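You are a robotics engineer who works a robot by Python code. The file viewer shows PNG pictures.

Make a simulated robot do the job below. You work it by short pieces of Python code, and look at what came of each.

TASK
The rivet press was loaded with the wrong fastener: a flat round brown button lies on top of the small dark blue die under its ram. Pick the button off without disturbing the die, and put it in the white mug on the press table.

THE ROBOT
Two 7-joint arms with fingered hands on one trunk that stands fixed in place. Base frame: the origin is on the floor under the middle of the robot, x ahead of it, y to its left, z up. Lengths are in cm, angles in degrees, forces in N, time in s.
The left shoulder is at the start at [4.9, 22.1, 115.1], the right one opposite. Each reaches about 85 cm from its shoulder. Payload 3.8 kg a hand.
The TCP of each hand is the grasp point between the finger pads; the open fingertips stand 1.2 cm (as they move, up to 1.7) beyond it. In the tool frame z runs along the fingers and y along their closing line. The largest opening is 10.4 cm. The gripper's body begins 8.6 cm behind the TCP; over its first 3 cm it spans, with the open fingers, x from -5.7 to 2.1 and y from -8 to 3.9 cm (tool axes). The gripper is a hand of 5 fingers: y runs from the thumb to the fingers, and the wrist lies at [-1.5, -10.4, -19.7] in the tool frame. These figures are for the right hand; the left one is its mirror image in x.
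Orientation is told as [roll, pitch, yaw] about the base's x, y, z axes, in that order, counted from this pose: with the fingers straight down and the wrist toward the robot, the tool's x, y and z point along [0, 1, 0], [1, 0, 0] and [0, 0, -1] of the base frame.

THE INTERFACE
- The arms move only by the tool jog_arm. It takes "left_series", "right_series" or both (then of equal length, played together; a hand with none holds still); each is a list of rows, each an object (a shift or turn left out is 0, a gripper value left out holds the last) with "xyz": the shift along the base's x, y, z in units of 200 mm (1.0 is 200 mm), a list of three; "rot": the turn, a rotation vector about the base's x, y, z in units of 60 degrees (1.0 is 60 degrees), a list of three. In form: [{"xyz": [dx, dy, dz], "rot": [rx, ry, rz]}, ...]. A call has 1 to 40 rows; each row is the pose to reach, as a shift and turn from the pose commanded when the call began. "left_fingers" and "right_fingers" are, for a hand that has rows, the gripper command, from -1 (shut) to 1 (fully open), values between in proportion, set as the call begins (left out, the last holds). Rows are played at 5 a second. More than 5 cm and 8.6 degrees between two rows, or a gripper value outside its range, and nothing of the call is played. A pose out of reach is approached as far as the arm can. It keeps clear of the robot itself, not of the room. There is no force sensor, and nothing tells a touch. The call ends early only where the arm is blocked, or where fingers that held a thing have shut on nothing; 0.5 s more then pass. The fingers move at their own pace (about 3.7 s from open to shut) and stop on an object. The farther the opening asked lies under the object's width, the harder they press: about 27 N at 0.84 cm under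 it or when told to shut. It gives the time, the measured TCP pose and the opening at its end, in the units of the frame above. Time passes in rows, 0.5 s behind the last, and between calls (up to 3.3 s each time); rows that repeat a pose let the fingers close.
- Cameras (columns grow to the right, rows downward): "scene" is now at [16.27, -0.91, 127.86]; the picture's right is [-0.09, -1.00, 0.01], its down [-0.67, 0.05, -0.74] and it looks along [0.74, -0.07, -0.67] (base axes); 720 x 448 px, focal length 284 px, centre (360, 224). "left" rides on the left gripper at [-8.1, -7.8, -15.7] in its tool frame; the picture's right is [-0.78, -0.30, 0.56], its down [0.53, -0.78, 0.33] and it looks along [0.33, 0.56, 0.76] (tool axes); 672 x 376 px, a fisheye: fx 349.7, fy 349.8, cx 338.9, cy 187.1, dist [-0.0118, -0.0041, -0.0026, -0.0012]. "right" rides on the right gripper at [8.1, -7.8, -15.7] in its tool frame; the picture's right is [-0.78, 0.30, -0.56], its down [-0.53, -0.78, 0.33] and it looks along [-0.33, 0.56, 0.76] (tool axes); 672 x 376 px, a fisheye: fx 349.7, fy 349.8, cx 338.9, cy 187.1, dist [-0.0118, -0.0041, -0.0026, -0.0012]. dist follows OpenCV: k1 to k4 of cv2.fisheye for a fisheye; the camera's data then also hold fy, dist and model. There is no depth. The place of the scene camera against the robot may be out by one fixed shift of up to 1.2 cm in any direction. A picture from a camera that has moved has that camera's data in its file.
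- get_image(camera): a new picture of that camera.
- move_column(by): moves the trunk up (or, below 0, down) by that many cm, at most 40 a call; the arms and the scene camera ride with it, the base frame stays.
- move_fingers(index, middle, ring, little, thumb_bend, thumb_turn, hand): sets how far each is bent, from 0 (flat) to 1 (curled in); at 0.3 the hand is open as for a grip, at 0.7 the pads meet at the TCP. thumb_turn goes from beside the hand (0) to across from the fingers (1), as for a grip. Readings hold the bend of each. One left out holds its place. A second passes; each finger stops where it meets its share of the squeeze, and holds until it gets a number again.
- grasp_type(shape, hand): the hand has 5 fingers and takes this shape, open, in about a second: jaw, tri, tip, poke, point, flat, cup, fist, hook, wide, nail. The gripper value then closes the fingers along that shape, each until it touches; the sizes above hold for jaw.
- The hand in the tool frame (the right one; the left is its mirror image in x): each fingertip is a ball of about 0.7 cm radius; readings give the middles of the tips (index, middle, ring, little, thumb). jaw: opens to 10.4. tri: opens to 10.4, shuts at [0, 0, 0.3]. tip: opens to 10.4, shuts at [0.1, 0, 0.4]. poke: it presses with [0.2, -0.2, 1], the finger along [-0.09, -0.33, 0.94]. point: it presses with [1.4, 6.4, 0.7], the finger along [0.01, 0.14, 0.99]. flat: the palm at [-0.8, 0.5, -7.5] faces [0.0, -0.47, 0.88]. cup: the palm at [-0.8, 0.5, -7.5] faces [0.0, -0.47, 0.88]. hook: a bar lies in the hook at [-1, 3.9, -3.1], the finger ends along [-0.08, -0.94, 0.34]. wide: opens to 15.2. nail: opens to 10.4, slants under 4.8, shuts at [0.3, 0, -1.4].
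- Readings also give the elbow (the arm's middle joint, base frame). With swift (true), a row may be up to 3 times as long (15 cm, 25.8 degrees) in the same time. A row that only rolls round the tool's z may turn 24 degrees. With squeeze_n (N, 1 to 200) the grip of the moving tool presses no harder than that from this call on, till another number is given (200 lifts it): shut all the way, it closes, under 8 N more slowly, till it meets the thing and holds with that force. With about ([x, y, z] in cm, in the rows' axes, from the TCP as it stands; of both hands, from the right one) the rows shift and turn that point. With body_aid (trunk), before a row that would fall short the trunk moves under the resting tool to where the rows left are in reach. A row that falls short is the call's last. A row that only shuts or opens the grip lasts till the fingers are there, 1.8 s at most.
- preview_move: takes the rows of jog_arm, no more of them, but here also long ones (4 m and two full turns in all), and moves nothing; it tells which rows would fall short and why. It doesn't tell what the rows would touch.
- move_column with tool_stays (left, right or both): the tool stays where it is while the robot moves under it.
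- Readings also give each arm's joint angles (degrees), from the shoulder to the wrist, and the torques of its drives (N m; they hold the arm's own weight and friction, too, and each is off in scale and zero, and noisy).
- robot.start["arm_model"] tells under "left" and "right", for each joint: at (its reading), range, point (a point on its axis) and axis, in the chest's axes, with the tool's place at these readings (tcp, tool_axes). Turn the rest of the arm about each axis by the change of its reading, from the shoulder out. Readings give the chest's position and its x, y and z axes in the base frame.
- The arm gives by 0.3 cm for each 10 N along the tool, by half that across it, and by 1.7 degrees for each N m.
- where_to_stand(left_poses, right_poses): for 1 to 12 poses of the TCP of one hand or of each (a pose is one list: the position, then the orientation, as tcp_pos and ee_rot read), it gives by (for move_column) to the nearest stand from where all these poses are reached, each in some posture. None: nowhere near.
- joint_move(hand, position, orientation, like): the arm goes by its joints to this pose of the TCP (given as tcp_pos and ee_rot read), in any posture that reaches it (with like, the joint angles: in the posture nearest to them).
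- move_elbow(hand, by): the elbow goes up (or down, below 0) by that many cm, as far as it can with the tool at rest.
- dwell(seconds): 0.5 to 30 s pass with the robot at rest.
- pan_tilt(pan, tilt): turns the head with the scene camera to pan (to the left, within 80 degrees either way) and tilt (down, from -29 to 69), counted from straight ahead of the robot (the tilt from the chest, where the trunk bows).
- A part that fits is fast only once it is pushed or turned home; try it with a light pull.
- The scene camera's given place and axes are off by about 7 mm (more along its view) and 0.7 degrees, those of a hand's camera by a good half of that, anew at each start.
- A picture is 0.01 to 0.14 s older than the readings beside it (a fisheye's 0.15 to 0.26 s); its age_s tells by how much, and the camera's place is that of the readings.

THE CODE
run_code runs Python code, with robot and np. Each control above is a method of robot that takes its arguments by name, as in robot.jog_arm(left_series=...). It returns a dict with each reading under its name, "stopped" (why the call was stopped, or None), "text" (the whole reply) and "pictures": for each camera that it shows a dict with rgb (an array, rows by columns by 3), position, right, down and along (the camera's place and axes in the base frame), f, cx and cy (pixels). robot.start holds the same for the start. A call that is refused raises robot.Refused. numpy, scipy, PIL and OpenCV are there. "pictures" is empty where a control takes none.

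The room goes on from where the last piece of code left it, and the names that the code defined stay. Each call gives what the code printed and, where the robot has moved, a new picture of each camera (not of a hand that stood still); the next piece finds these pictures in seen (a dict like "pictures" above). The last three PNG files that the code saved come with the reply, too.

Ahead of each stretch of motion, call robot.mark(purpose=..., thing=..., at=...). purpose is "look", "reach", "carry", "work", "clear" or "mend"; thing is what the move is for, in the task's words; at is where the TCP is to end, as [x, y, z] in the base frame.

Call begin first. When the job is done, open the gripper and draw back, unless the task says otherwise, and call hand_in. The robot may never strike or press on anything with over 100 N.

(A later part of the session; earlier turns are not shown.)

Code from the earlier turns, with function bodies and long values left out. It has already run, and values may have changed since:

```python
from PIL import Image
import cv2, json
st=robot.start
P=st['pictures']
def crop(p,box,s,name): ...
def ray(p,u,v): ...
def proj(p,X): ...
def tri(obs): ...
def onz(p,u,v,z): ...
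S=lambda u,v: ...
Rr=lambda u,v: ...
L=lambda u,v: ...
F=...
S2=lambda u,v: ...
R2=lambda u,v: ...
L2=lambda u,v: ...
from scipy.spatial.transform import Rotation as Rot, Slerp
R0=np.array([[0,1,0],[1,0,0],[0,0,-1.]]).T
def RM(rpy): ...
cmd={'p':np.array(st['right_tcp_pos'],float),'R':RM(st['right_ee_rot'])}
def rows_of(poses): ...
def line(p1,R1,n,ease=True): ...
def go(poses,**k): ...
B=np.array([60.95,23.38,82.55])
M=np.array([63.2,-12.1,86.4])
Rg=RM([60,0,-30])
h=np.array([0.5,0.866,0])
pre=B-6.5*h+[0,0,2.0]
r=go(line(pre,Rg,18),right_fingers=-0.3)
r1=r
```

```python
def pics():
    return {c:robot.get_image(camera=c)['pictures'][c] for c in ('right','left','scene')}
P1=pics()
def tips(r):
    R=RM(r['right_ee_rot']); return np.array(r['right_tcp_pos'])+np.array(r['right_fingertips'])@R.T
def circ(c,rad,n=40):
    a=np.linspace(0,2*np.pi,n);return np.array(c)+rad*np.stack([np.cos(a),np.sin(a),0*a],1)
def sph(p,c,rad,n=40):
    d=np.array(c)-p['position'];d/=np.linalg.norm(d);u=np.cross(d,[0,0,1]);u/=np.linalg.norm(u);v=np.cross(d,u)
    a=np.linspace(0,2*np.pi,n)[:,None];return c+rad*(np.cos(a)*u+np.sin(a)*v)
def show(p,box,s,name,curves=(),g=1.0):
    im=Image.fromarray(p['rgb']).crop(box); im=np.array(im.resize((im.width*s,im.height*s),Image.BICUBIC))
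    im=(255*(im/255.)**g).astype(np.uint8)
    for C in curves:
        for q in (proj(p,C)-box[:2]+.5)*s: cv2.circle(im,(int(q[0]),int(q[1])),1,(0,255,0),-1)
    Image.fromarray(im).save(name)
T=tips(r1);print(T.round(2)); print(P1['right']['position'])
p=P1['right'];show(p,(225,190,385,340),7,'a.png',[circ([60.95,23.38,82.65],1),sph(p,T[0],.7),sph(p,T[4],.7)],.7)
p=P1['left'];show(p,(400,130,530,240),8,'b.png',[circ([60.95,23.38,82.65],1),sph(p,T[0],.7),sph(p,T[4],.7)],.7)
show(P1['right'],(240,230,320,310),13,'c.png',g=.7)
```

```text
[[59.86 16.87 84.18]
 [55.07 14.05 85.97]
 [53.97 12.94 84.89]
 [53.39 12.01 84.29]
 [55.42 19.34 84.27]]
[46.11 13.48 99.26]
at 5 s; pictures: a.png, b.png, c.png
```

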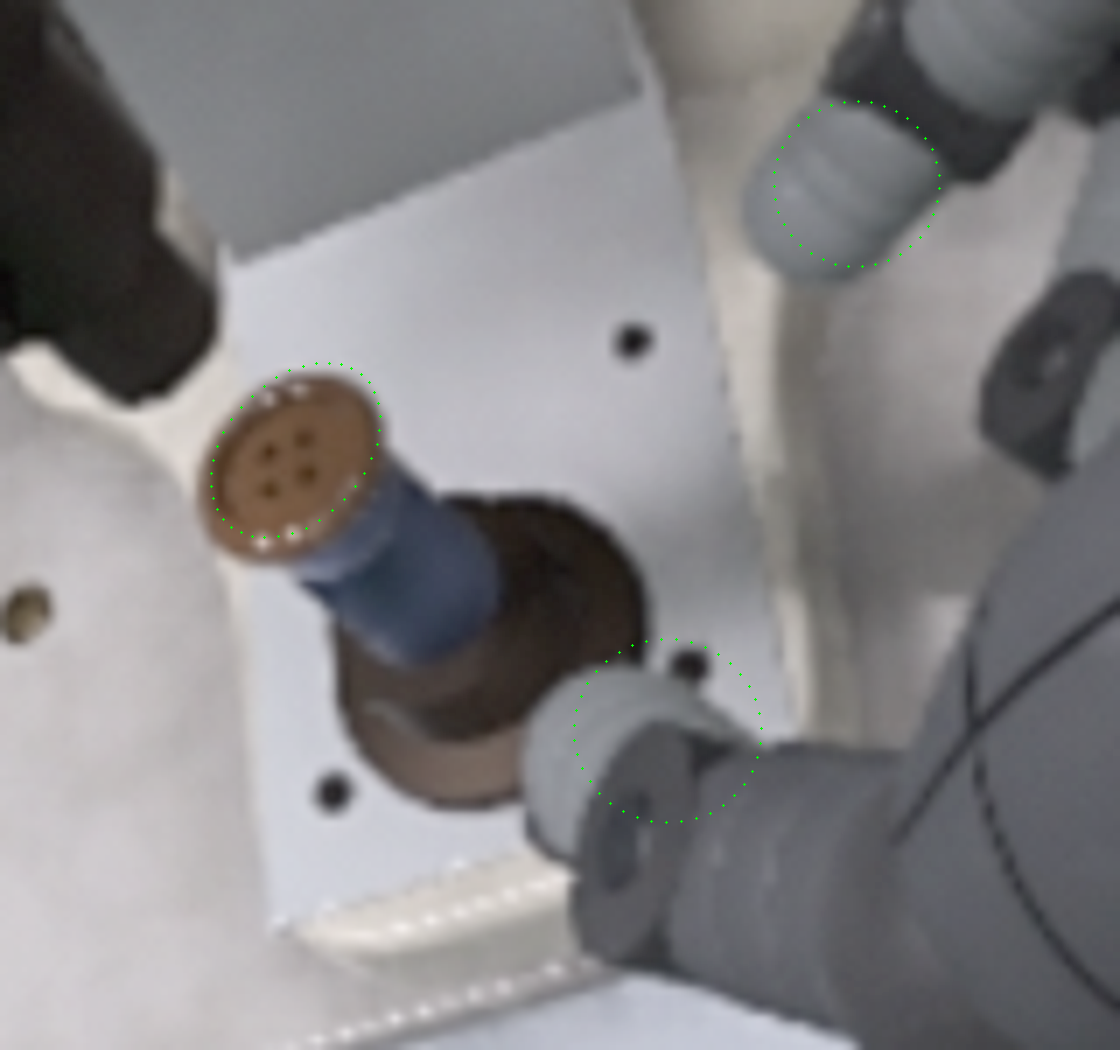

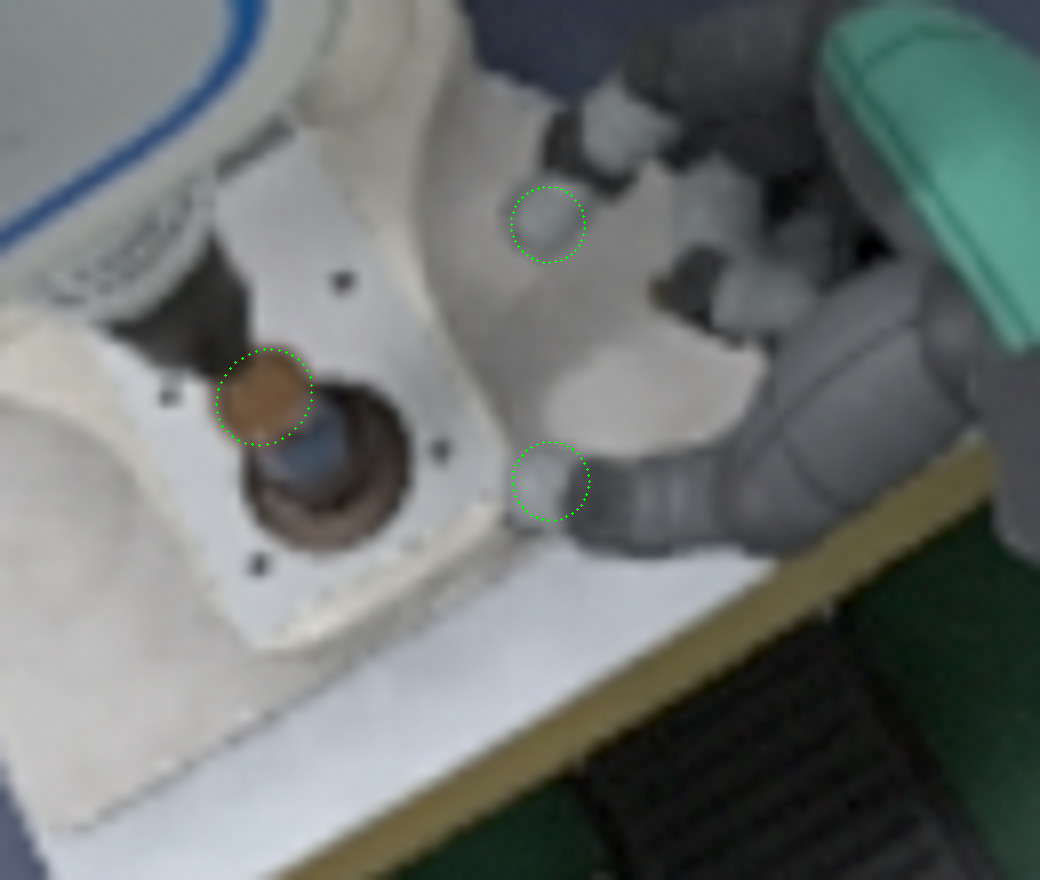

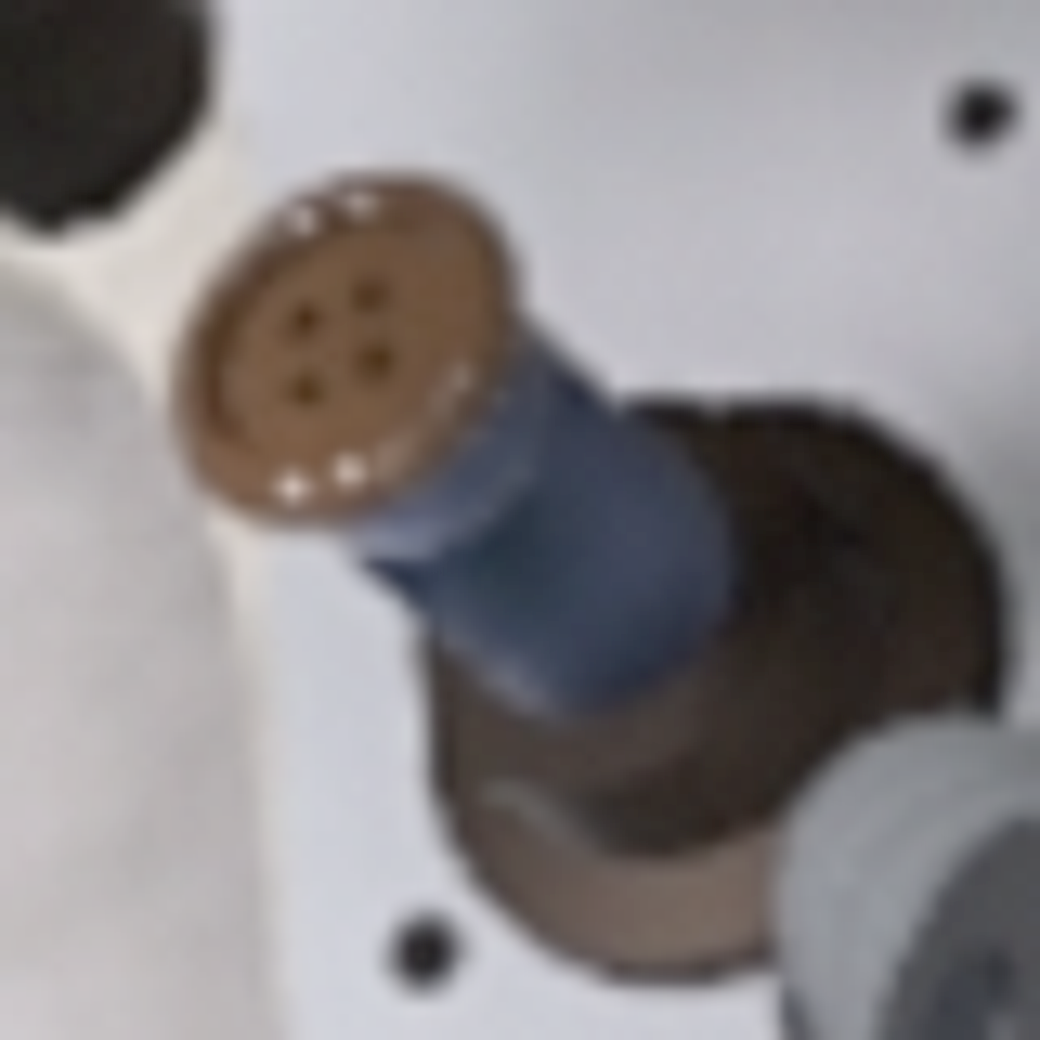

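```python
def tipsL(r):
    R=RM(r['left_ee_rot']); return np.array(r['left_tcp_pos'])+np.array(r['left_fingertips'])@R.T
def tile(items,name,s=10,w=48,g=.7):
    ims=[]
    for p,c in items:
        u,v=proj(p,c)[0]; box=(int(u)-w//2,int(v)-w//2,int(u)+w//2,int(v)+w//2); print(box,(round(u,2),round(v,2)))
        show(p,box,s,'/tmp/t.bmp',[sph(p,c,.7)],g); ims.append(np.array(Image.open('/tmp/t.bmp')))
    Image.fromarray(np.hstack(ims)).save(name)
T0=tips(st);TL=tipsL(st)
tile([(P['right'],T0[0]),(P['right'],T0[4])],'a.png')
tile([(P1['right'],T[0]),(P1['right'],T[4])],'b.png')
tile([(P['left'],TL[0]),(P['left'],TL[4])],'c.png')
```

```text
(330, 143, 378, 191) (np.float64(354.4), np.float64(167.11))
(274, 328, 322, 376) (np.float64(298.18), np.float64(352.57))
(322, 191, 370, 239) (np.float64(346.92), np.float64(215.81))
(295, 269, 343, 317) (np.float64(319.92), np.float64(293.94))
(302, 145, 350, 193) (np.float64(326.4), np.float64(169.21))
(355, 330, 403, 378) (np.float64(379.2), np.float64(354.14))
at 5 s; pictures: a.png, b.png, c.png
```

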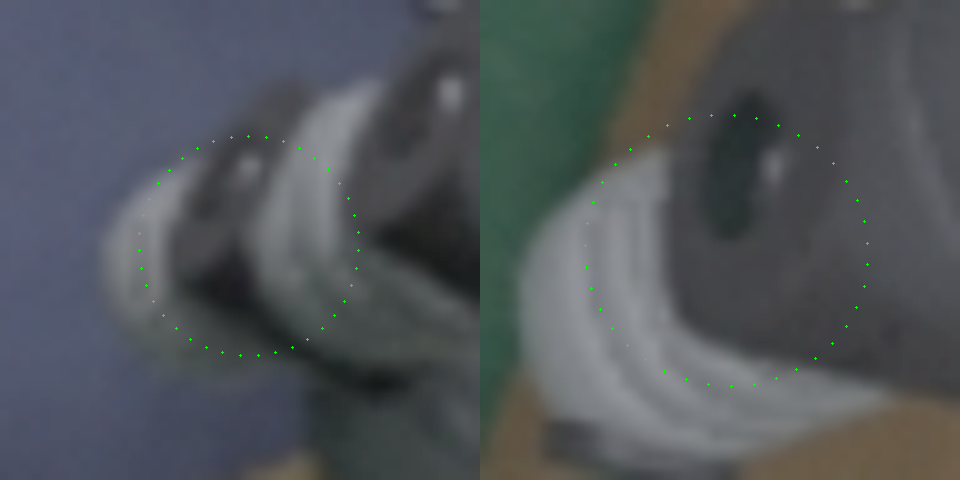

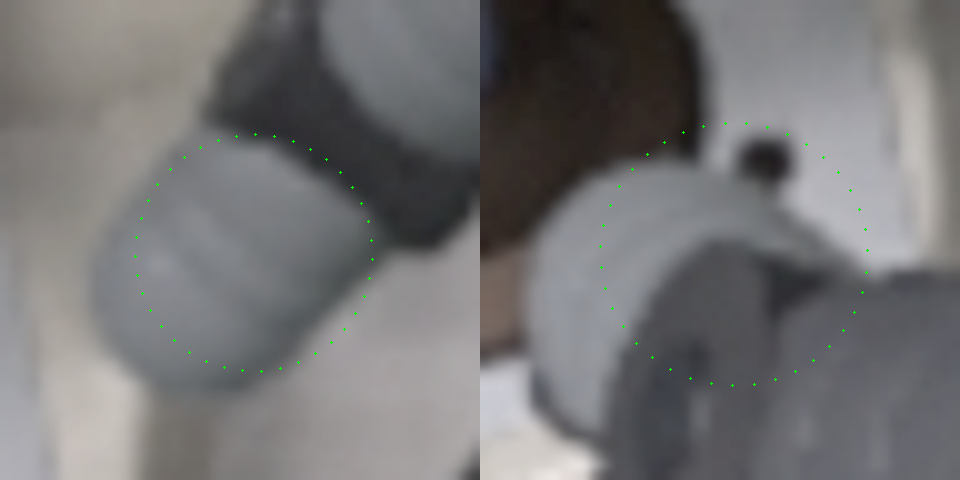

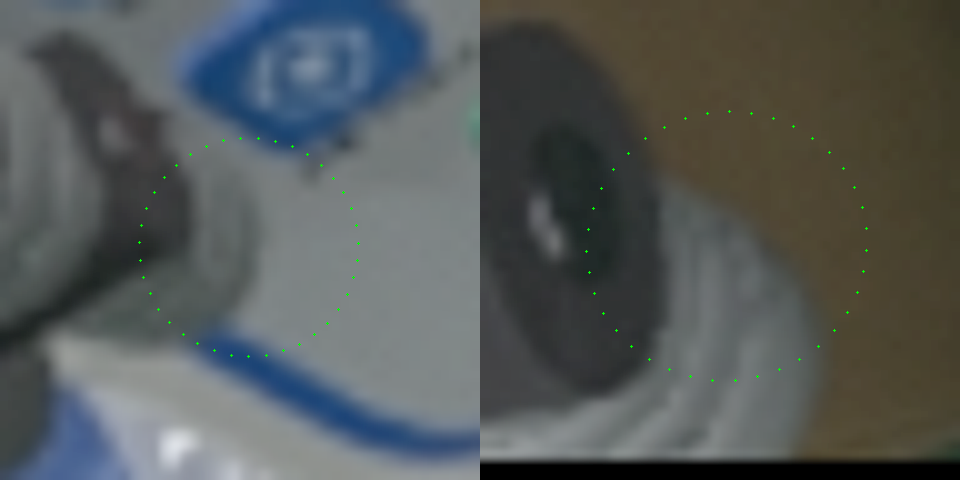

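```python
from scipy.optimize import least_squares
def dark(p,u,v,w):
    g=p['rgb'].astype(float).mean(2)
    for _ in range(3):
        yy,xx=np.mgrid[:g.shape[0],:g.shape[1]]; m=np.hypot(xx-u,yy-v)<=w
        bg=np.percentile(g[m],75); lo=g[m].min(); W=np.clip(bg-0.25*(bg-lo)-g,0,None)*m
        u,v=(W*xx).sum()/W.sum(),(W*yy).sum()/W.sum()
    return u,v
A1=lambda u,v:(P1['right'],225+u/7-.5,190+v/7-.5)
OBS=[] # name, cam, pic,u,v,sigma
for k in ('boltR','boltL','hole_fl','hole_fr','hole_br'):
    for cam,(p,u,v) in zip(('scene','right','left'),F[k]):
        uu,vv=dark(p,u,v,4 if 'bolt' in k else 2.2); OBS.append((k,cam,p,uu,vv,.3))
for k,(p,u,v) in {'boltL':A1(27,612),'hole_fl':A1(333,791),'hole_br':A1(632,340)}.items():
    uu,vv=dark(p,u,v,6.5 if 'bolt' in k else 4.5);OBS.append((k,'right',p,uu,vv,.3));print(k,u,v,uu,vv)
OBS.append(('hole_fr','right',*A1(688,665),.4))
for cam,o in zip(('scene','right','left'),F['button']): OBS.append(('button',cam,*o,.3))
OBS.append(('button','right',P1['right'],240+346/13-.5,230+350/13-.5,.3))
for cam,o in zip(('scene','right','left'),[S2(781,441),R2(606,324),L2(1188,74)]): OBS.append(('mug',cam,*o,.6))
for cam,o in zip(('scene','right','left'),[S2(567,532),R2(284,230),L2(997,323)]): OBS.append(('mat',cam,*o,.7))
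for k,oo in {'red':[S2(282,284),L2(711,267)],'dtl':[S2(159,167),L2(517,231)],'dtr':[S2(286,166),L2(682,99)],'dbr':[S2(300,201),L2(712,133)]}.items():
    for cam,o in zip(('scene','left'),oo): OBS.append((k,cam,*o,.7))
KN=[('right',P['right'],T0[0],354.4-3.7,167.1+2.4,1.2),('right',P['right'],T0[4],298.2-6,352.6+5.5,2.5),
('right',P1['right'],T[0],346.9-4.6,215.8+2.4,1.2),('right',P1['right'],T[4],319.9-6.6,293.9+4.4,1.8),
('left',P['left'],TL[0],326.4-9.9,169.2-1.2,1.5),('left',P['left'],TL[4],379.2-5,354.1+9,3),
('left',P1['left'],T[0],400+541/8-.5,130+222/8-.5,.8),('left',P1['left'],T[4],400+541/8-.5,130+488/8-.5,.8)]
def corr(p,c):
    A=np.stack([p['right'],p['down'],p['along']],1); q=dict(p)
    q['position']=p['position']+A@c[:3]; A2=A@Rot.from_rotvec(c[3:],degrees=True).as_matrix()
    q['right'],q['down'],q['along']=A2.T; return q
CI={'scene':0,'right':1,'left':2}
def BA():
    names=sorted({o[0] for o in OBS})
    ids=sorted({id(o[2]) for o in OBS if o[1]=='right'})
    X0=np.array([tri([o[2:5] for o in OBS if o[0]==n])[0] for n in names])
    n=len(names)
    def res(x):
        C=x[:18].reshape(3,6);X=x[18:18+3*n].reshape(-1,3);E=x[18+3*n:].reshape(-1,6);r=[]
        for k,cam,p,u,v,s in OBS:
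            c=C[CI[cam]]+(E[ids.index(id(p))] if cam=='right' else 0)
            r+=list((proj(corr(p,c),X[names.index(k)])[0]-[u,v])/s)
        for cam,p,Xk,u,v,s in KN: r+=list((proj(corr(p,C[CI[cam]]),Xk)[0]-[u,v])/s)
        r+=list(C[0]/[.8,.8,1,.6,.6,.6])+list(C[1]/[.3,.3,.5,.35,.35,.35])+list(C[2]/[.3,.3,.5,.35,.35,.35])+list((E/[.04,.04,.04,.06,.06,.06]).ravel())
        return np.array(r)
    s=least_squares(res,np.r_[np.zeros(18),X0.ravel(),np.zeros(6*len(ids))]); cov=np.linalg.inv(s.jac.T@s.jac);sd=np.sqrt(np.diag(cov))
    C=s.x[:18].reshape(3,6);X=dict(zip(names,s.x[18:18+3*n].reshape(-1,3)))
    print('chi2',2*s.cost,'dof',len(s.fun)-len(s.x));print(C.round(2))
    for i,k in enumerate(names):print(k,X[k].round(2),sd[18+3*i:21+3*i].round(2))
    print('known res',s.fun[2*len(OBS):2*len(OBS)+2*len(KN)].round(1))
    return C,X
C,X=BA()
```

```text
boltL 228.35714285714286 276.92857142857144 227.80481121323086 277.05953391371827
hole_fl 272.07142857142856 302.5 272.25499512934306 302.7658945773352
hole_br 314.7857142857143 238.07142857142856 315.0156910078456 238.2754375377188
chi2 23.02237947976972 dof 54
[[ 0.55  0.2   0.35  0.   -0.36  0.09]
 [ 0.29 -0.22  0.23 -0.18 -0.1  -0.21]
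 [ 0.4   0.02  0.99  0.    0.17 -0.22]]
boltL [65.39 31.15 76.65] [0.21 0.15 0.28]
boltR [60.92 15.25 76.63] [0.19 0.08 0.29]
button [60.98 23.18 82.46] [0.17 0.09 0.22]
dbr [ 52.07  19.74 116.15] [0.29 0.11 0.24]
dtl [ 52.06  26.27 118.01] [0.37 0.21 0.24]
dtr [ 52.02  19.68 117.95] [0.31 0.11 0.22]
hole_br [64.49 20.98 78.2 ] [0.21 0.09 0.27]
hole_fl [59.97 25.43 78.2 ] [0.17 0.12 0.26]
hole_fr [59.96 21.   78.24] [0.18 0.09 0.28]
mat [60.56 12.56 75.84] [0.27 0.11 0.44]
mug [ 63.91 -12.41  85.43] [0.34 0.19 0.43]
red [ 51.97  23.06 111.24] [0.26 0.12 0.27]
known res [-0.1 -0.1 -0.1 -0.5  0.2  0.5  0.6 -0.2  1.2 -0.  -0.9  0.1 -0.1  0.1
  0.1 -0.5]
at 5 s; pictures: none, as the robot has not moved
```

```python
def cp(p,cam): return corr(p,C[CI[cam]])
views=[(P1['scene'],'scene'),(P['right'],'right'),(P1['right'],'right'),(P1['left'],'left')]
g={'jeans':tri([(cp(P1['right'],'right'),89,268),(cp(P['scene'],'scene'),101.5,226.5),(cp(P['left'],'left'),264,224)]),
'matfar':tri([(cp(P1['right'],'right'),320,43),(cp(P['scene'],'scene'),291.5,160.5)]),
'dot':tri([(cp(P1['right'],'right'),334,86),(cp(P['right'],'right'),221,13)]),
'tie':tri([(cp(P1['right'],'right'),545,105),(cp(P['right'],'right'),244.5,125.5),(cp(P['left'],'left'),540,75.5)]),
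'pin':tri([(cp(P1['right'],'right'),243,152),(cp(P['right'],'right'),123.7,21)]),
'pbl':tri([(cp(P1['right'],'right'),258,228),(cp(P['right'],'right'),111.5,34)])}
print(g)
def strip(Xp,w=32,s=9):
    ims=[]
    for p,cam in views:
        u,v=proj(cp(p,cam),Xp)[0]; box=(int(u)-w//2,int(v)-w//2,int(u)+w//2,int(v)+w//2); print(box[:2],end=' ')
        show(cp(p,cam),box,s,'/tmp/t.bmp',[np.array([Xp])],.7); ims.append(np.array(Image.open('/tmp/t.bmp')))
    print();return np.hstack(ims)
ks=list(g)
Image.fromarray(np.vstack([strip(g[k][0]) for k in ks[:3]])).save('a.png')
Image.fromarray(np.vstack([strip(g[k][0]) for k in ks[3:]])).save('b.png')
print(robot.get_image(camera='right')['text'])
show(P1['scene'],(200,210,320,340),8,'c.png',g=.6)
```

```text
{'jeans': (array([76.87, 61.31, 76.87]), [0.1, 0.16, 0.06]), 'matfar': (array([108.31,  14.99,  76.56]), [0.1, 0.1]), 'dot': (array([89.22, 15.31, 76.85]), [0.04, 0.04]), 'tie': (array([68.43, -2.8 , 77.87]), [0.31, 0.29, 0.09]), 'pin': (array([63.64, 20.68, 88.96]), [0.01, 0.01]), 'pbl': (array([68.35, 26.57, 78.19]), [0.06, 0.06])}
(85, 209) (26, -65) (73, 252) (248, 208) 
(275, 144) (247, -35) (303, 26) (363, 8) 
(268, 175) (204, -4) (318, 70) (395, 49) 
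(331, 216) (228, 111) (526, 86) (523, 59) 
(218, 199) (107, 4) (227, 135) (407, 122) 
(211, 222) (95, 18) (241, 212) (390, 149) 
taken
at 5 s; pictures: a.png, b.png, c.png
```

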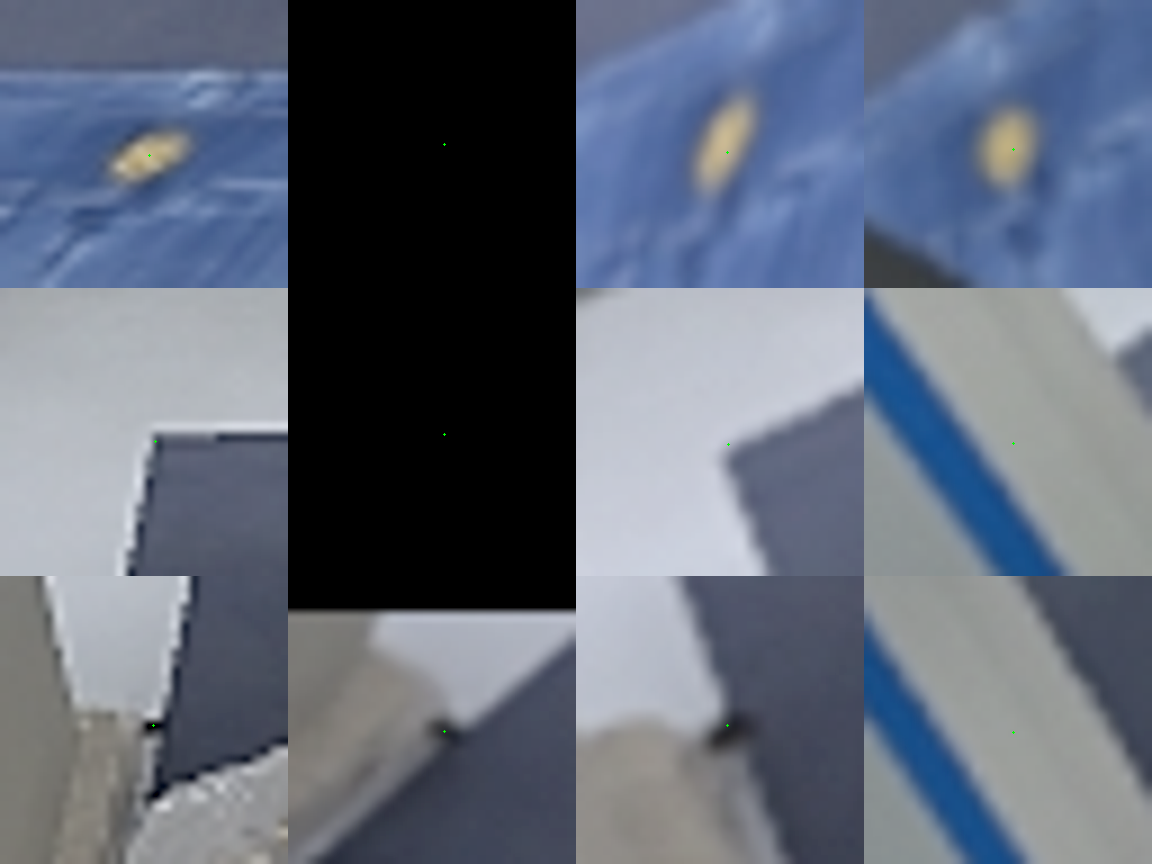

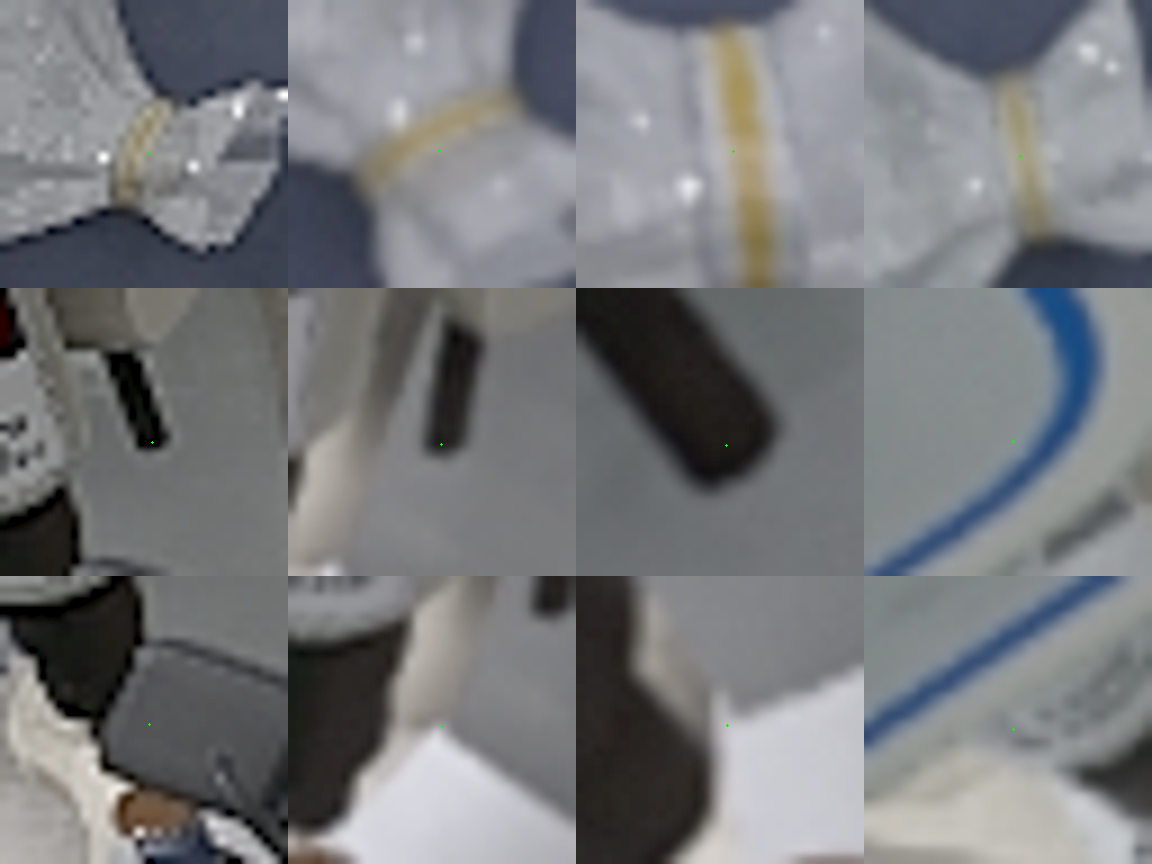

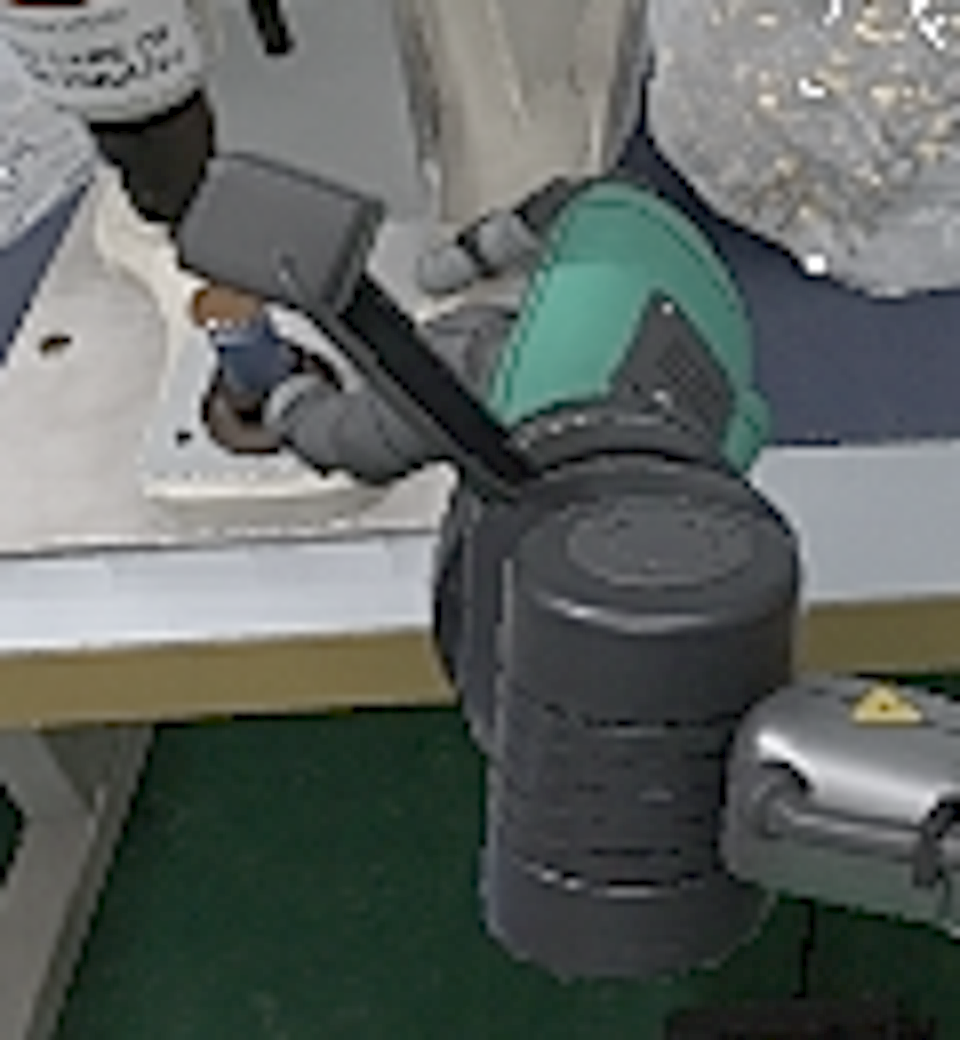

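```python
def add(k,col,row,b,u,v,s):
    p,cam=views[col]; OBS.append((k,cam,p,b[0]+(u-288*col)/9-.5,b[1]+(v-288*row)/9-.5,s))
add('jeans',0,0,(85,209),149,157,.3);add('jeans',2,0,(73,252),725,145,.3);add('jeans',3,0,(248,208),1008,147,.3)
add('matfar',0,1,(275,144),153,434,.6);add('matfar',2,1,(303,26),722,452,.5)
add('dot',0,2,(268,175),153,726,.5);add('dot',1,2,(204,-4),443,731,.5);add('dot',2,2,(318,70),729,730,.6)
add('pin',0,1,(218,199),153,441,.5);add('pin',1,1,(107,4),442,443,.5);add('pin',2,1,(227,135),730,445,.7)
add('pbl',1,2,(95,18),441,729,.6)
OBS.pop()
KN.append(('scene',P1['scene'],T[0],200+440/8-.5,210+270/8-.5,.6))
C,X=BA()
tile([(cp(P['scene'],'scene'),T0[0]),(cp(P['scene'],'scene'),T0[4])],'a.png')
p=cp(P1['right'],'right');show(p,(225,190,385,340),7,'b.png',[circ(X['button']+[0,0,.1],1),circ(X['button']-[0,0,.1],1),circ(X['button']+[0,0,2.3],.65),circ(X['button']-[0,0,.7],.8),sph(p,T[0],.7),sph(p,T[4],.7)],.7)
```

```text
chi2 25.8514410294308 dof 66
[[ 0.64  0.38  0.33  0.07 -0.39  0.25]
 [ 0.31 -0.23  0.24 -0.21 -0.11 -0.24]
 [ 0.4   0.    1.04 -0.02  0.2  -0.19]]
boltL [65.39 31.14 76.6 ] [0.19 0.15 0.24]
boltR [60.96 15.25 76.52] [0.17 0.08 0.26]
button [61.   23.18 82.4 ] [0.15 0.09 0.2 ]
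dbr [ 52.17  19.75 116.06] [0.24 0.1  0.2 ]
dot [89.22 15.31 76.75] [0.4  0.11 0.3 ]
dtl [ 52.12  26.29 117.95] [0.33 0.19 0.22]
dtr [ 52.11  19.69 117.87] [0.26 0.1  0.19]
hole_br [64.51 20.98 78.14] [0.19 0.09 0.24]
hole_fl [59.99 25.44 78.13] [0.16 0.11 0.23]
hole_fr [59.99 21.   78.16] [0.17 0.09 0.25]
jeans [77.03 61.43 76.85] [0.34 0.42 0.31]
mat [60.6  12.56 75.72] [0.26 0.11 0.42]
matfar [110.5   15.28  75.65] [1.37 0.17 0.58]
mug [ 64.03 -12.5   85.21] [0.29 0.16 0.37]
pin [63.63 20.64 88.94] [0.22 0.11 0.2 ]
red [ 52.05  23.08 111.14] [0.22 0.12 0.22]
known res [-0.2 -0.2 -0.3 -0.5 -0.   0.5  0.4 -0.2  1.1  0.1 -0.9  0.3 -0.2  0.
  0.1 -0.6  0.7  0.3]
(372, 133, 420, 181) (np.float64(396.68), np.float64(157.52))
(401, 193, 449, 241) (np.float64(425.05), np.float64(217.84))
at 5 s; pictures: a.png, b.png
```

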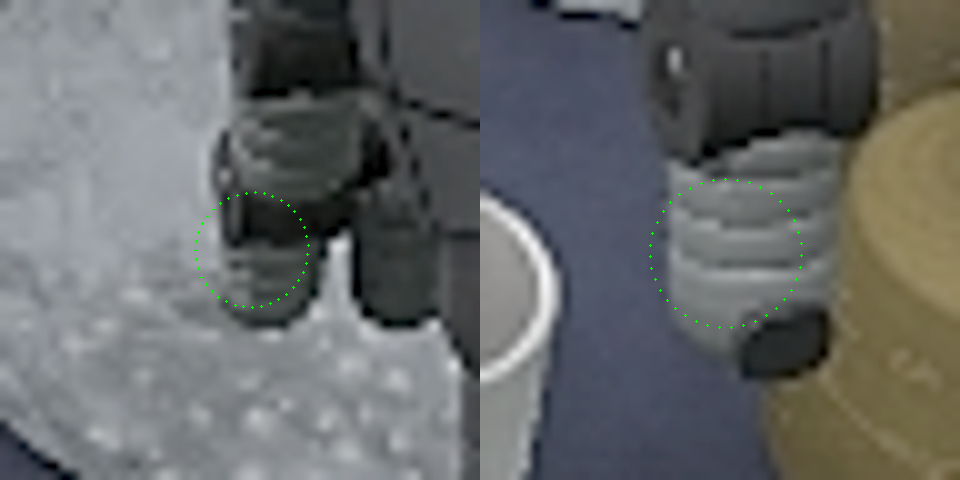

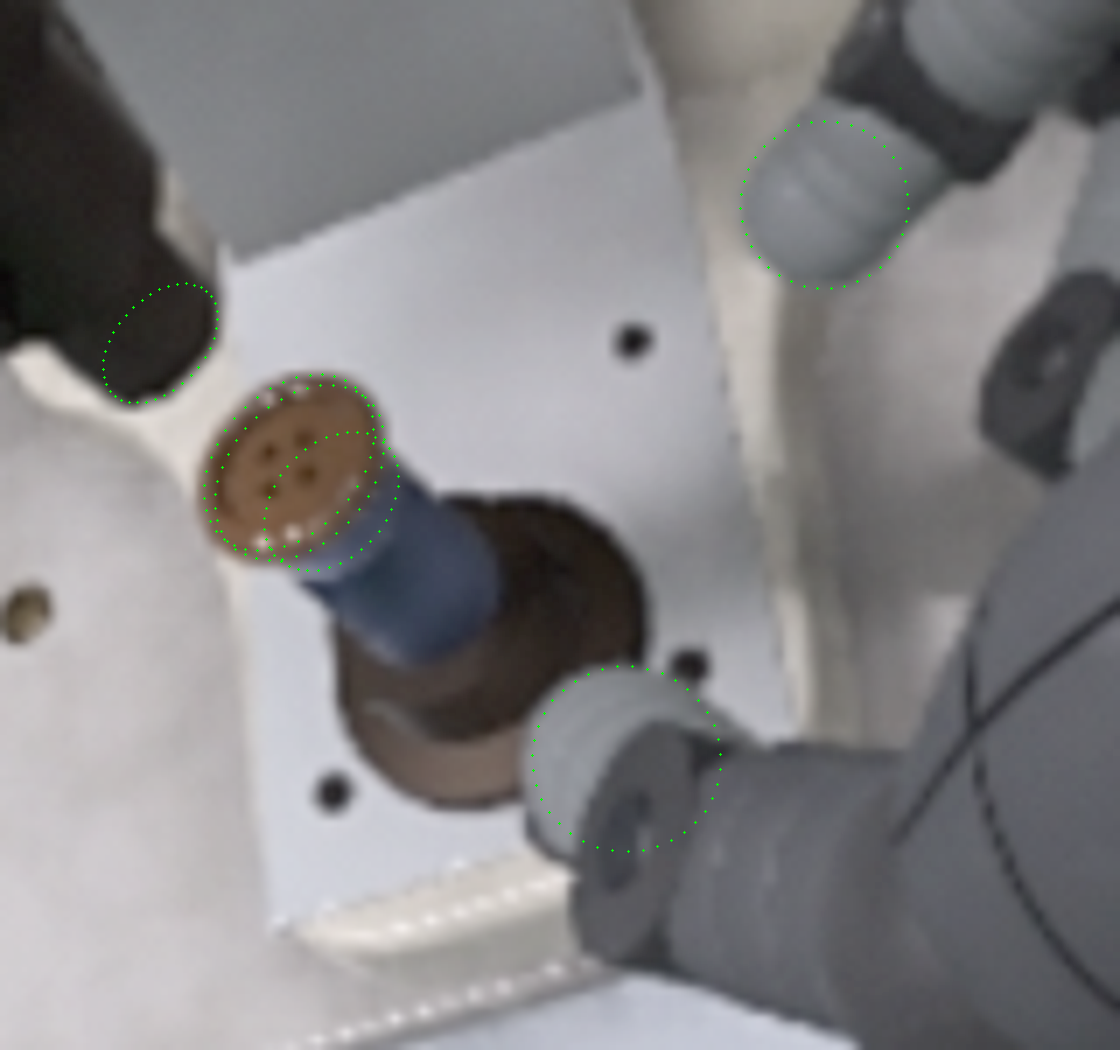

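```python
KN.append(('scene',P['scene'],T0[0],372+26.8-.5,133+27.2-.5,.6))
KN.append(('scene',P['scene'],T0[4],401+27.5-.5,193+28-.5,1.0))
C,X=BA()
```

```text
chi2 31.379019333106978 dof 70
[[ 0.34  0.09  0.33 -0.07 -0.19  0.05]
 [ 0.26 -0.26  0.16 -0.22 -0.02 -0.33]
 [ 0.33  0.01  1.12 -0.03  0.35 -0.27]]
boltL [65.23 31.01 76.78] [0.17 0.13 0.22]
boltR [60.82 15.2  76.75] [0.16 0.07 0.24]
button [60.87 23.1  82.57] [0.14 0.08 0.18]
dbr [ 52.    19.77 116.18] [0.21 0.09 0.14]
dot [89.09 15.3  76.87] [0.4  0.11 0.29]
dtl [ 51.94  26.23 118.04] [0.29 0.17 0.16]
dtr [ 51.94  19.71 117.97] [0.23 0.09 0.13]
hole_br [64.35 20.91 78.34] [0.17 0.08 0.22]
hole_fl [59.86 25.34 78.33] [0.15 0.1  0.21]
hole_fr [59.86 20.92 78.38] [0.15 0.08 0.23]
jeans [76.78 61.1  76.94] [0.3  0.34 0.28]
mat [60.47 12.52 75.96] [0.25 0.1  0.4 ]
matfar [110.07  15.24  75.84] [1.32 0.16 0.56]
mug [ 63.89 -12.4   85.49] [0.28 0.15 0.35]
pin [63.53 20.61 89.06] [0.22 0.11 0.19]
red [ 51.9   23.05 111.29] [0.2  0.11 0.18]
known res [-0.1  0.2 -0.1 -0.6  0.2  0.7  0.6 -0.2  1.2 -0.1 -0.8  0.5 -0.6  0.1
 -0.3 -0.5  1.1  0.9 -0.  -0.7 -0.8 -0.1]
at 5 s; pictures: none, as the robot has not moved
```

```python
cmd['p']=np.array(r1['right_tcp_pos'],float)
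B=np.array([60.9,23.13,82.52]); pin=np.array([0.03,-0.05,0.34])
G=B-Rg@pin
robot.mark(purpose='reach',thing='brown button',at=G.round(2).tolist())
r2=go(line(G-1.5*h+[0,0,.1],Rg,7),right_fingers=-0.4)
for k in ('stopped','right_tcp_pos','right_ee_rot','right_width','right_fingertips','chest position'):print(k,r2[k])
print(cmd['p'])
P2=pics();T2=tips(r2);print(T2[[0,4]].round(2))
def view(Pn,Tn,Bc):
    cs=lambda p:[circ(Bc,1),sph(p,Tn[0],.68),sph(p,Tn[4],.78)]
    p=cp(Pn['right'],'right');show(p,(250,190,390,325),8,'a.png',cs(p),.7)
    p=cp(Pn['left'],'left');show(p,(400,140,490,220),10,'b.png',cs(p),.7)
    p=cp(Pn['scene'],'scene');show(p,(200,220,270,280),12,'c.png',cs(p),.7)
view(P2,T2,X['button'])
```

```text
stopped None
right_tcp_pos [60.19, 21.53, 83.04]
right_ee_rot [60.0, 0.1, -29.9]
right_width 2.93
right_fingertips [[-0.05, 2.2, 0.47], [-0.86, -0.31, -4.7], [-2.55, -0.71, -5.47], [-3.67, -0.83, -6.25], [0.0, -2.35, 0.26]]
chest position [0.94, 0.02, 115.6]
[60.03857695 21.53800962 82.76401924]
[[62.29 20.76 82.76]
 [58.26 22.9  82.91]]
at 7 s; pictures: scene, right, a.png, b.png, c.png
```

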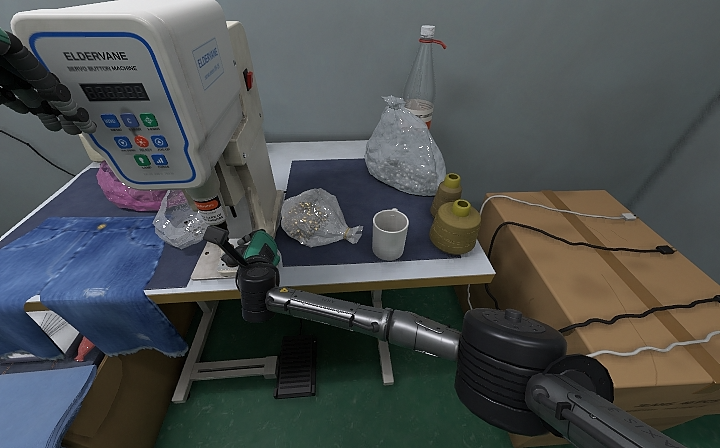

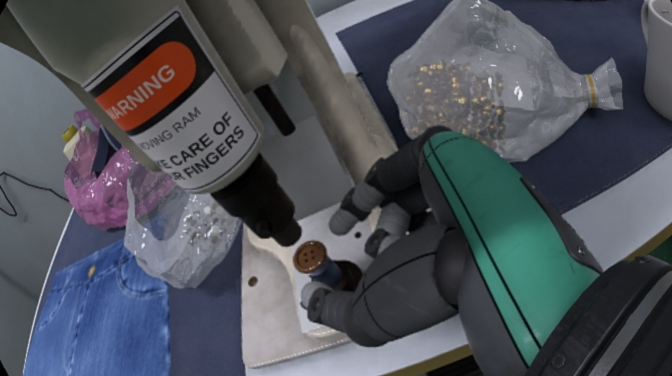

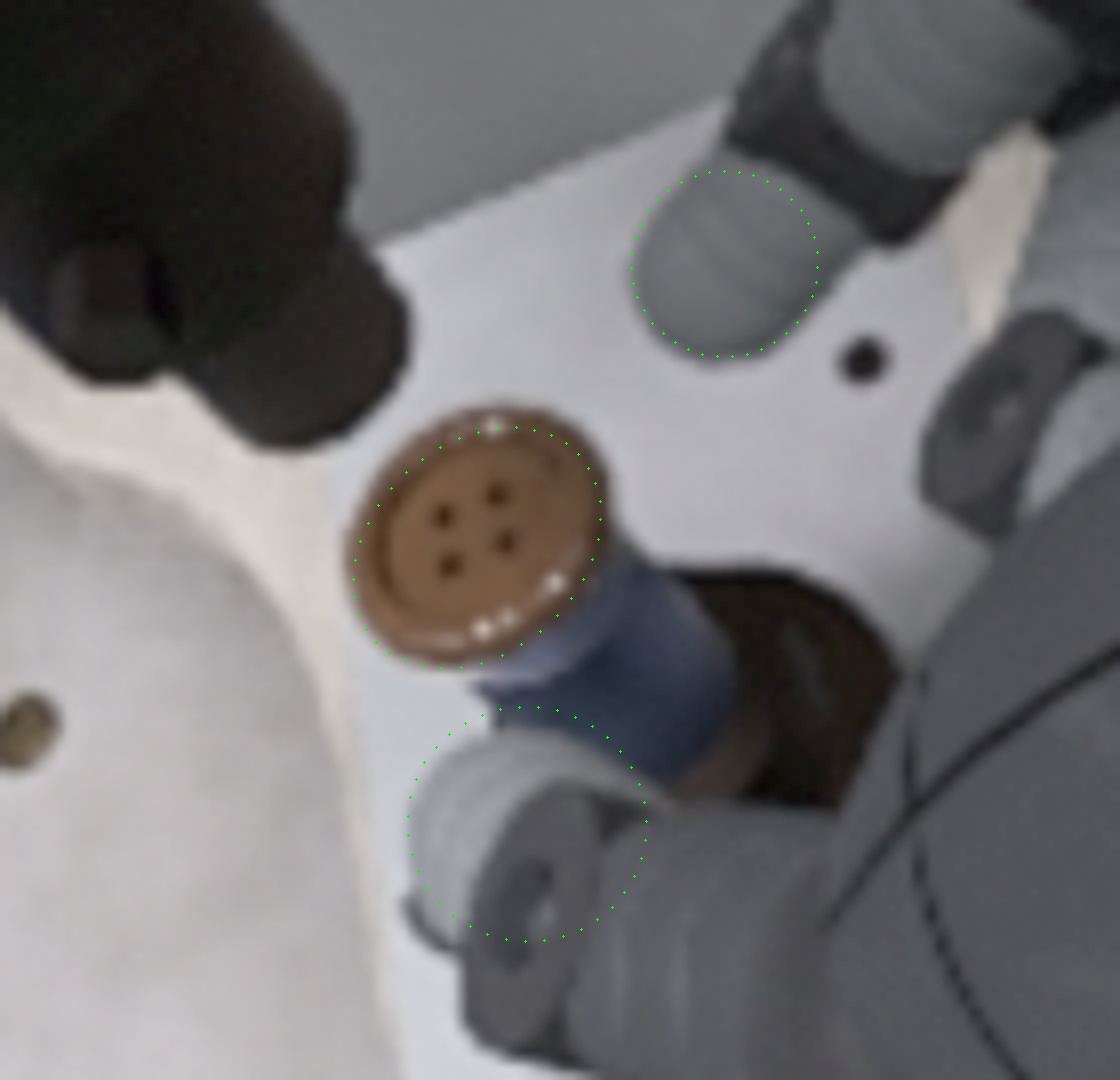

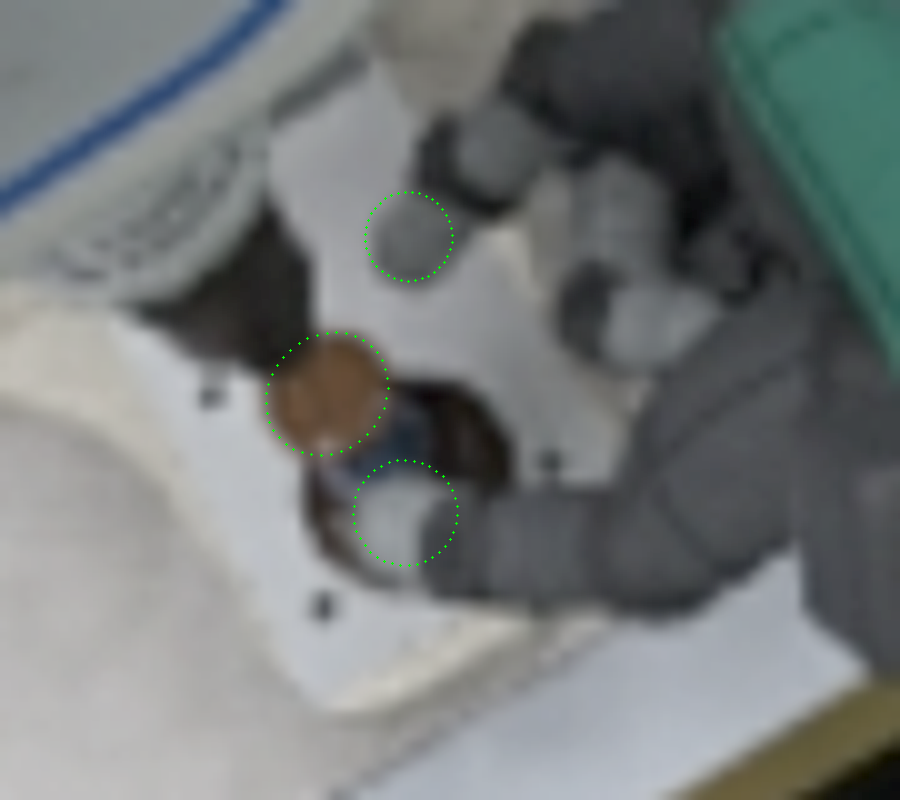

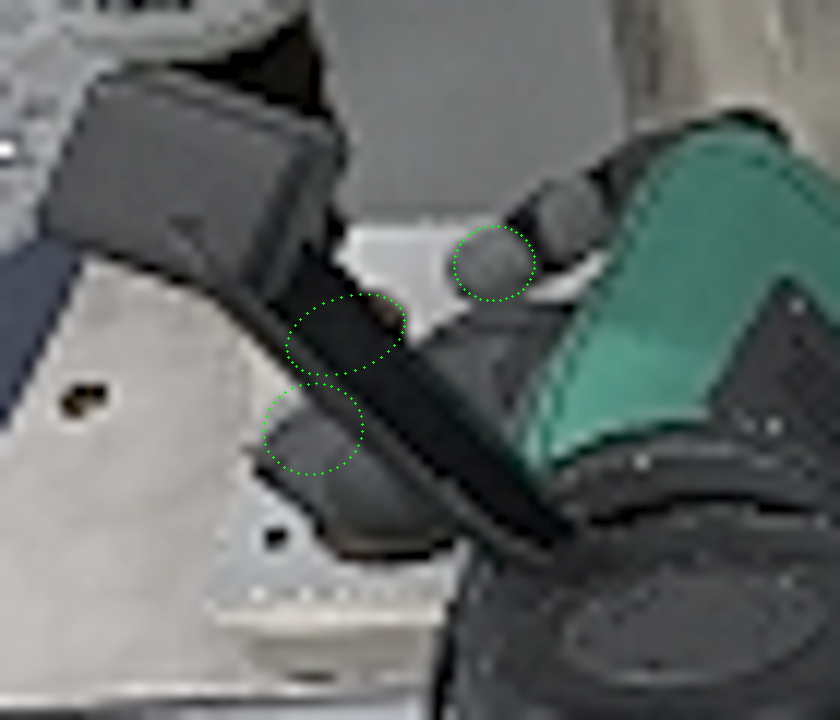

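```python
p=P2['right']
for k,(u,v,w) in {'boltL':(252.5,281,7),'hole_br':(357.4,234.5,4.8)}.items():
    OBS.append((k,'right',p,*dark(p,u,v,w),.3))
OBS.append(('button','right',p,250+479/8-.5,190+536/8-.5,.3))
def yellow(p,u,v,w=9):
    im=p['rgb'].astype(float);yy,xx=np.mgrid[:im.shape[0],:im.shape[1]];W=np.clip(im[...,0]-im[...,2],0,None)*(np.hypot(xx-u,yy-v)<w);return (W*xx).sum()/W.sum(),(W*yy).sum()/W.sum()
OBS.append(('jeans','right',p,*yellow(p,91,272),.3))
views=[(P2['right'],'right')]
Image.fromarray(np.hstack([strip(X[k]) for k in ('matfar','dot','pin','jeans')])).save('a.png')
```

```text
(320, 17) 
(344, 58) 
(272, 114) 
(74, 253)
at 7 s; pictures: a.png
```

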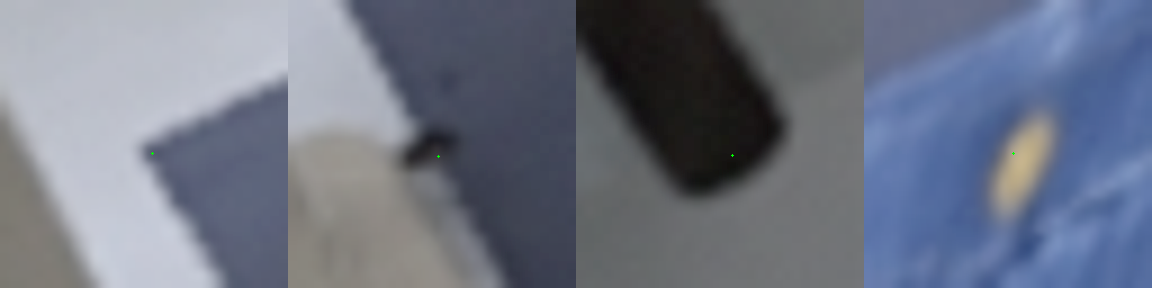

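```python
p=P2['right']
OBS.append(('matfar','right',p,320+139/9-.5,17+149/9-.5,.5))
OBS.append(('dot','right',p,344+(428-288)/9-.5,58+148/9-.5,.6))
OBS.append(('pin','right',p,272+(727-576)/9-.5,114+147/9-.5,.8))
RD=[st,r1,r2]; RP=[P['right'],P1['right'],P2['right']]
# fingertip observations: cam, pic, pose index, finger, u, v, sigma
FT=[('right',P['right'],0,0,350.7,169.5,1.3),('right',P['right'],0,4,292.2,358.1,2.5),
('right',P1['right'],1,0,342.3,218.2,1.3),('right',P1['right'],1,4,313.3,298.3,2),
('right',P2['right'],2,0,250+722/8-.5,190+268/8-.5,1.3),('right',P2['right'],2,4,250+528/8-.5,190+842/8-.5,2),
('left',P1['left'],1,0,400+541/8-.5,130+222/8-.5,.8),('left',P1['left'],1,4,400+541/8-.5,130+488/8-.5,.8),
('left',P2['left'],2,0,400+41.2-.5,140+24.3-.5,.6),('left',P2['left'],2,4,400+40-.5,140+53-.5,.8),
('scene',P1['scene'],1,0,200+440/8-.5,210+270/8-.5,.6),('scene',P2['scene'],2,0,200+489/12-.5,220+264/12-.5,.5),
('scene',P['scene'],0,0,398.3,159.7,.7),('scene',P['scene'],0,4,428,220.5,1.1)]
def BA2():
    names=sorted({o[0] for o in OBS});n=len(names);ids=[id(q) for q in RP]
    X0=np.array([X[k] for k in names])
    def pose(i,E):
        D=Rot.from_rotvec(E[i,3:],degrees=True).as_matrix();t=np.array(RD[i]['right_tcp_pos']);return D,t,t+E[i,:3]
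    def camf(cam,p,C,E):
        q=corr(p,C[CI[cam]])
        if cam=='right':
            D,t,t2=pose(ids.index(id(p)),E);q['position']=t2+D@(q['position']-t)
            for a in ('right','down','along'):q[a]=D@q[a]
        return q
    def res(x):
        C=x[:18].reshape(3,6);Xs=x[18:18+3*n].reshape(-1,3);E=x[18+3*n:].reshape(-1,6);r=[]
        for k,cam,p,u,v,s in OBS: r+=list((proj(camf(cam,p,C,E),Xs[names.index(k)])[0]-[u,v])/s)
        for cam,p,i,f,u,v,s in FT:
            if cam!='right': p=P[cam]
            D,t,t2=pose(i,E);r+=list((proj(camf(cam,p,C,E),t2+D@(tips(RD[i])[f]-t))[0]-[u,v])/s)
        for cam,p,Xk,u,v,s in KN[4:6]: r+=list((proj(corr(p,C[CI[cam]]),Xk)[0]-[u,v])/s/1.5)
        r+=list(C[0]/[.8,.8,1,.6,.6,.6])+list(C[1]/[.3,.3,.5,.35,.35,.35])+list(C[2]/[.3,.3,.5,.35,.35,.35])+list((E/[.08,.08,.08,.1,.1,.1]).ravel())
        return np.array(r)
    s=least_squares(res,np.r_[C.ravel(),X0.ravel(),np.zeros(6*len(ids))]); cov=np.linalg.inv(s.jac.T@s.jac)
    def rel(x):
        E=x[18+3*n:].reshape(-1,6);D,t,t2=pose(len(RD)-1,E);Tn=tips(RD[-1]);mid=t2+D@((Tn[0]+Tn[4])/2-t)
        d=x[18:18+3*n].reshape(-1,3)[names.index('button')]-mid
        return np.array([d@h,d@Rg[:,1],d[2]])
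    J=np.array([(rel(s.x+1e-4*e)-rel(s.x))/1e-4 for e in np.eye(len(s.x))]).T
    print('chi2',2*s.cost,len(s.fun)-len(s.x));print(s.x[:18].reshape(3,6).round(2));print(s.x[18+3*n:].reshape(-1,6).round(2))
    Xn=dict(zip(names,s.x[18:18+3*n].reshape(-1,3)));print(Xn['button'],Xn['mug'],Xn['mat'])
    print('button - tips mid (along, closing, up)',rel(s.x).round(2),np.sqrt(np.diag(J@cov@J.T)).round(2))
    print(s.fun[2*len(OBS):2*len(OBS)+2*len(FT)].round(1))
    return s.x[:18].reshape(3,6),Xn,rel(s.x)
C,X,d=BA2()
```

```text
chi2 40.96667969918275 94
[[ 0.38  0.19  0.39  0.06 -0.2   0.06]
 [ 0.26 -0.23  0.25 -0.13  0.02 -0.19]
 [ 0.33  0.03  1.13  0.08  0.32 -0.3 ]]
[[-0.06 -0.02 -0.02  0.05  0.02  0.01]
 [ 0.06 -0.02  0.03 -0.18 -0.02  0.12]
 [-0.03  0.03  0.01  0.13  0.04 -0.12]]
[60.99249329 23.10516738 82.51616986] [ 63.95727355 -12.44506297  85.47603638] [60.59653867 12.49727153 75.91134628]
button - tips mid (along, closing, up) [ 1.45  0.03 -0.33] [0.11 0.08 0.16]
[-0.3  0.2 -0.1 -0.2 -0.   0.8  0.4  0.1  0.1 -0.2 -0.1 -0.8 -0.4  0.2
 -0.1 -0.4 -0.3  0.2  0.8 -1.2  0.9  0.9 -0.1  0.5 -0.1 -0.5 -0.7 -0. ]
at 7 s; pictures: none, as the robot has not moved
```

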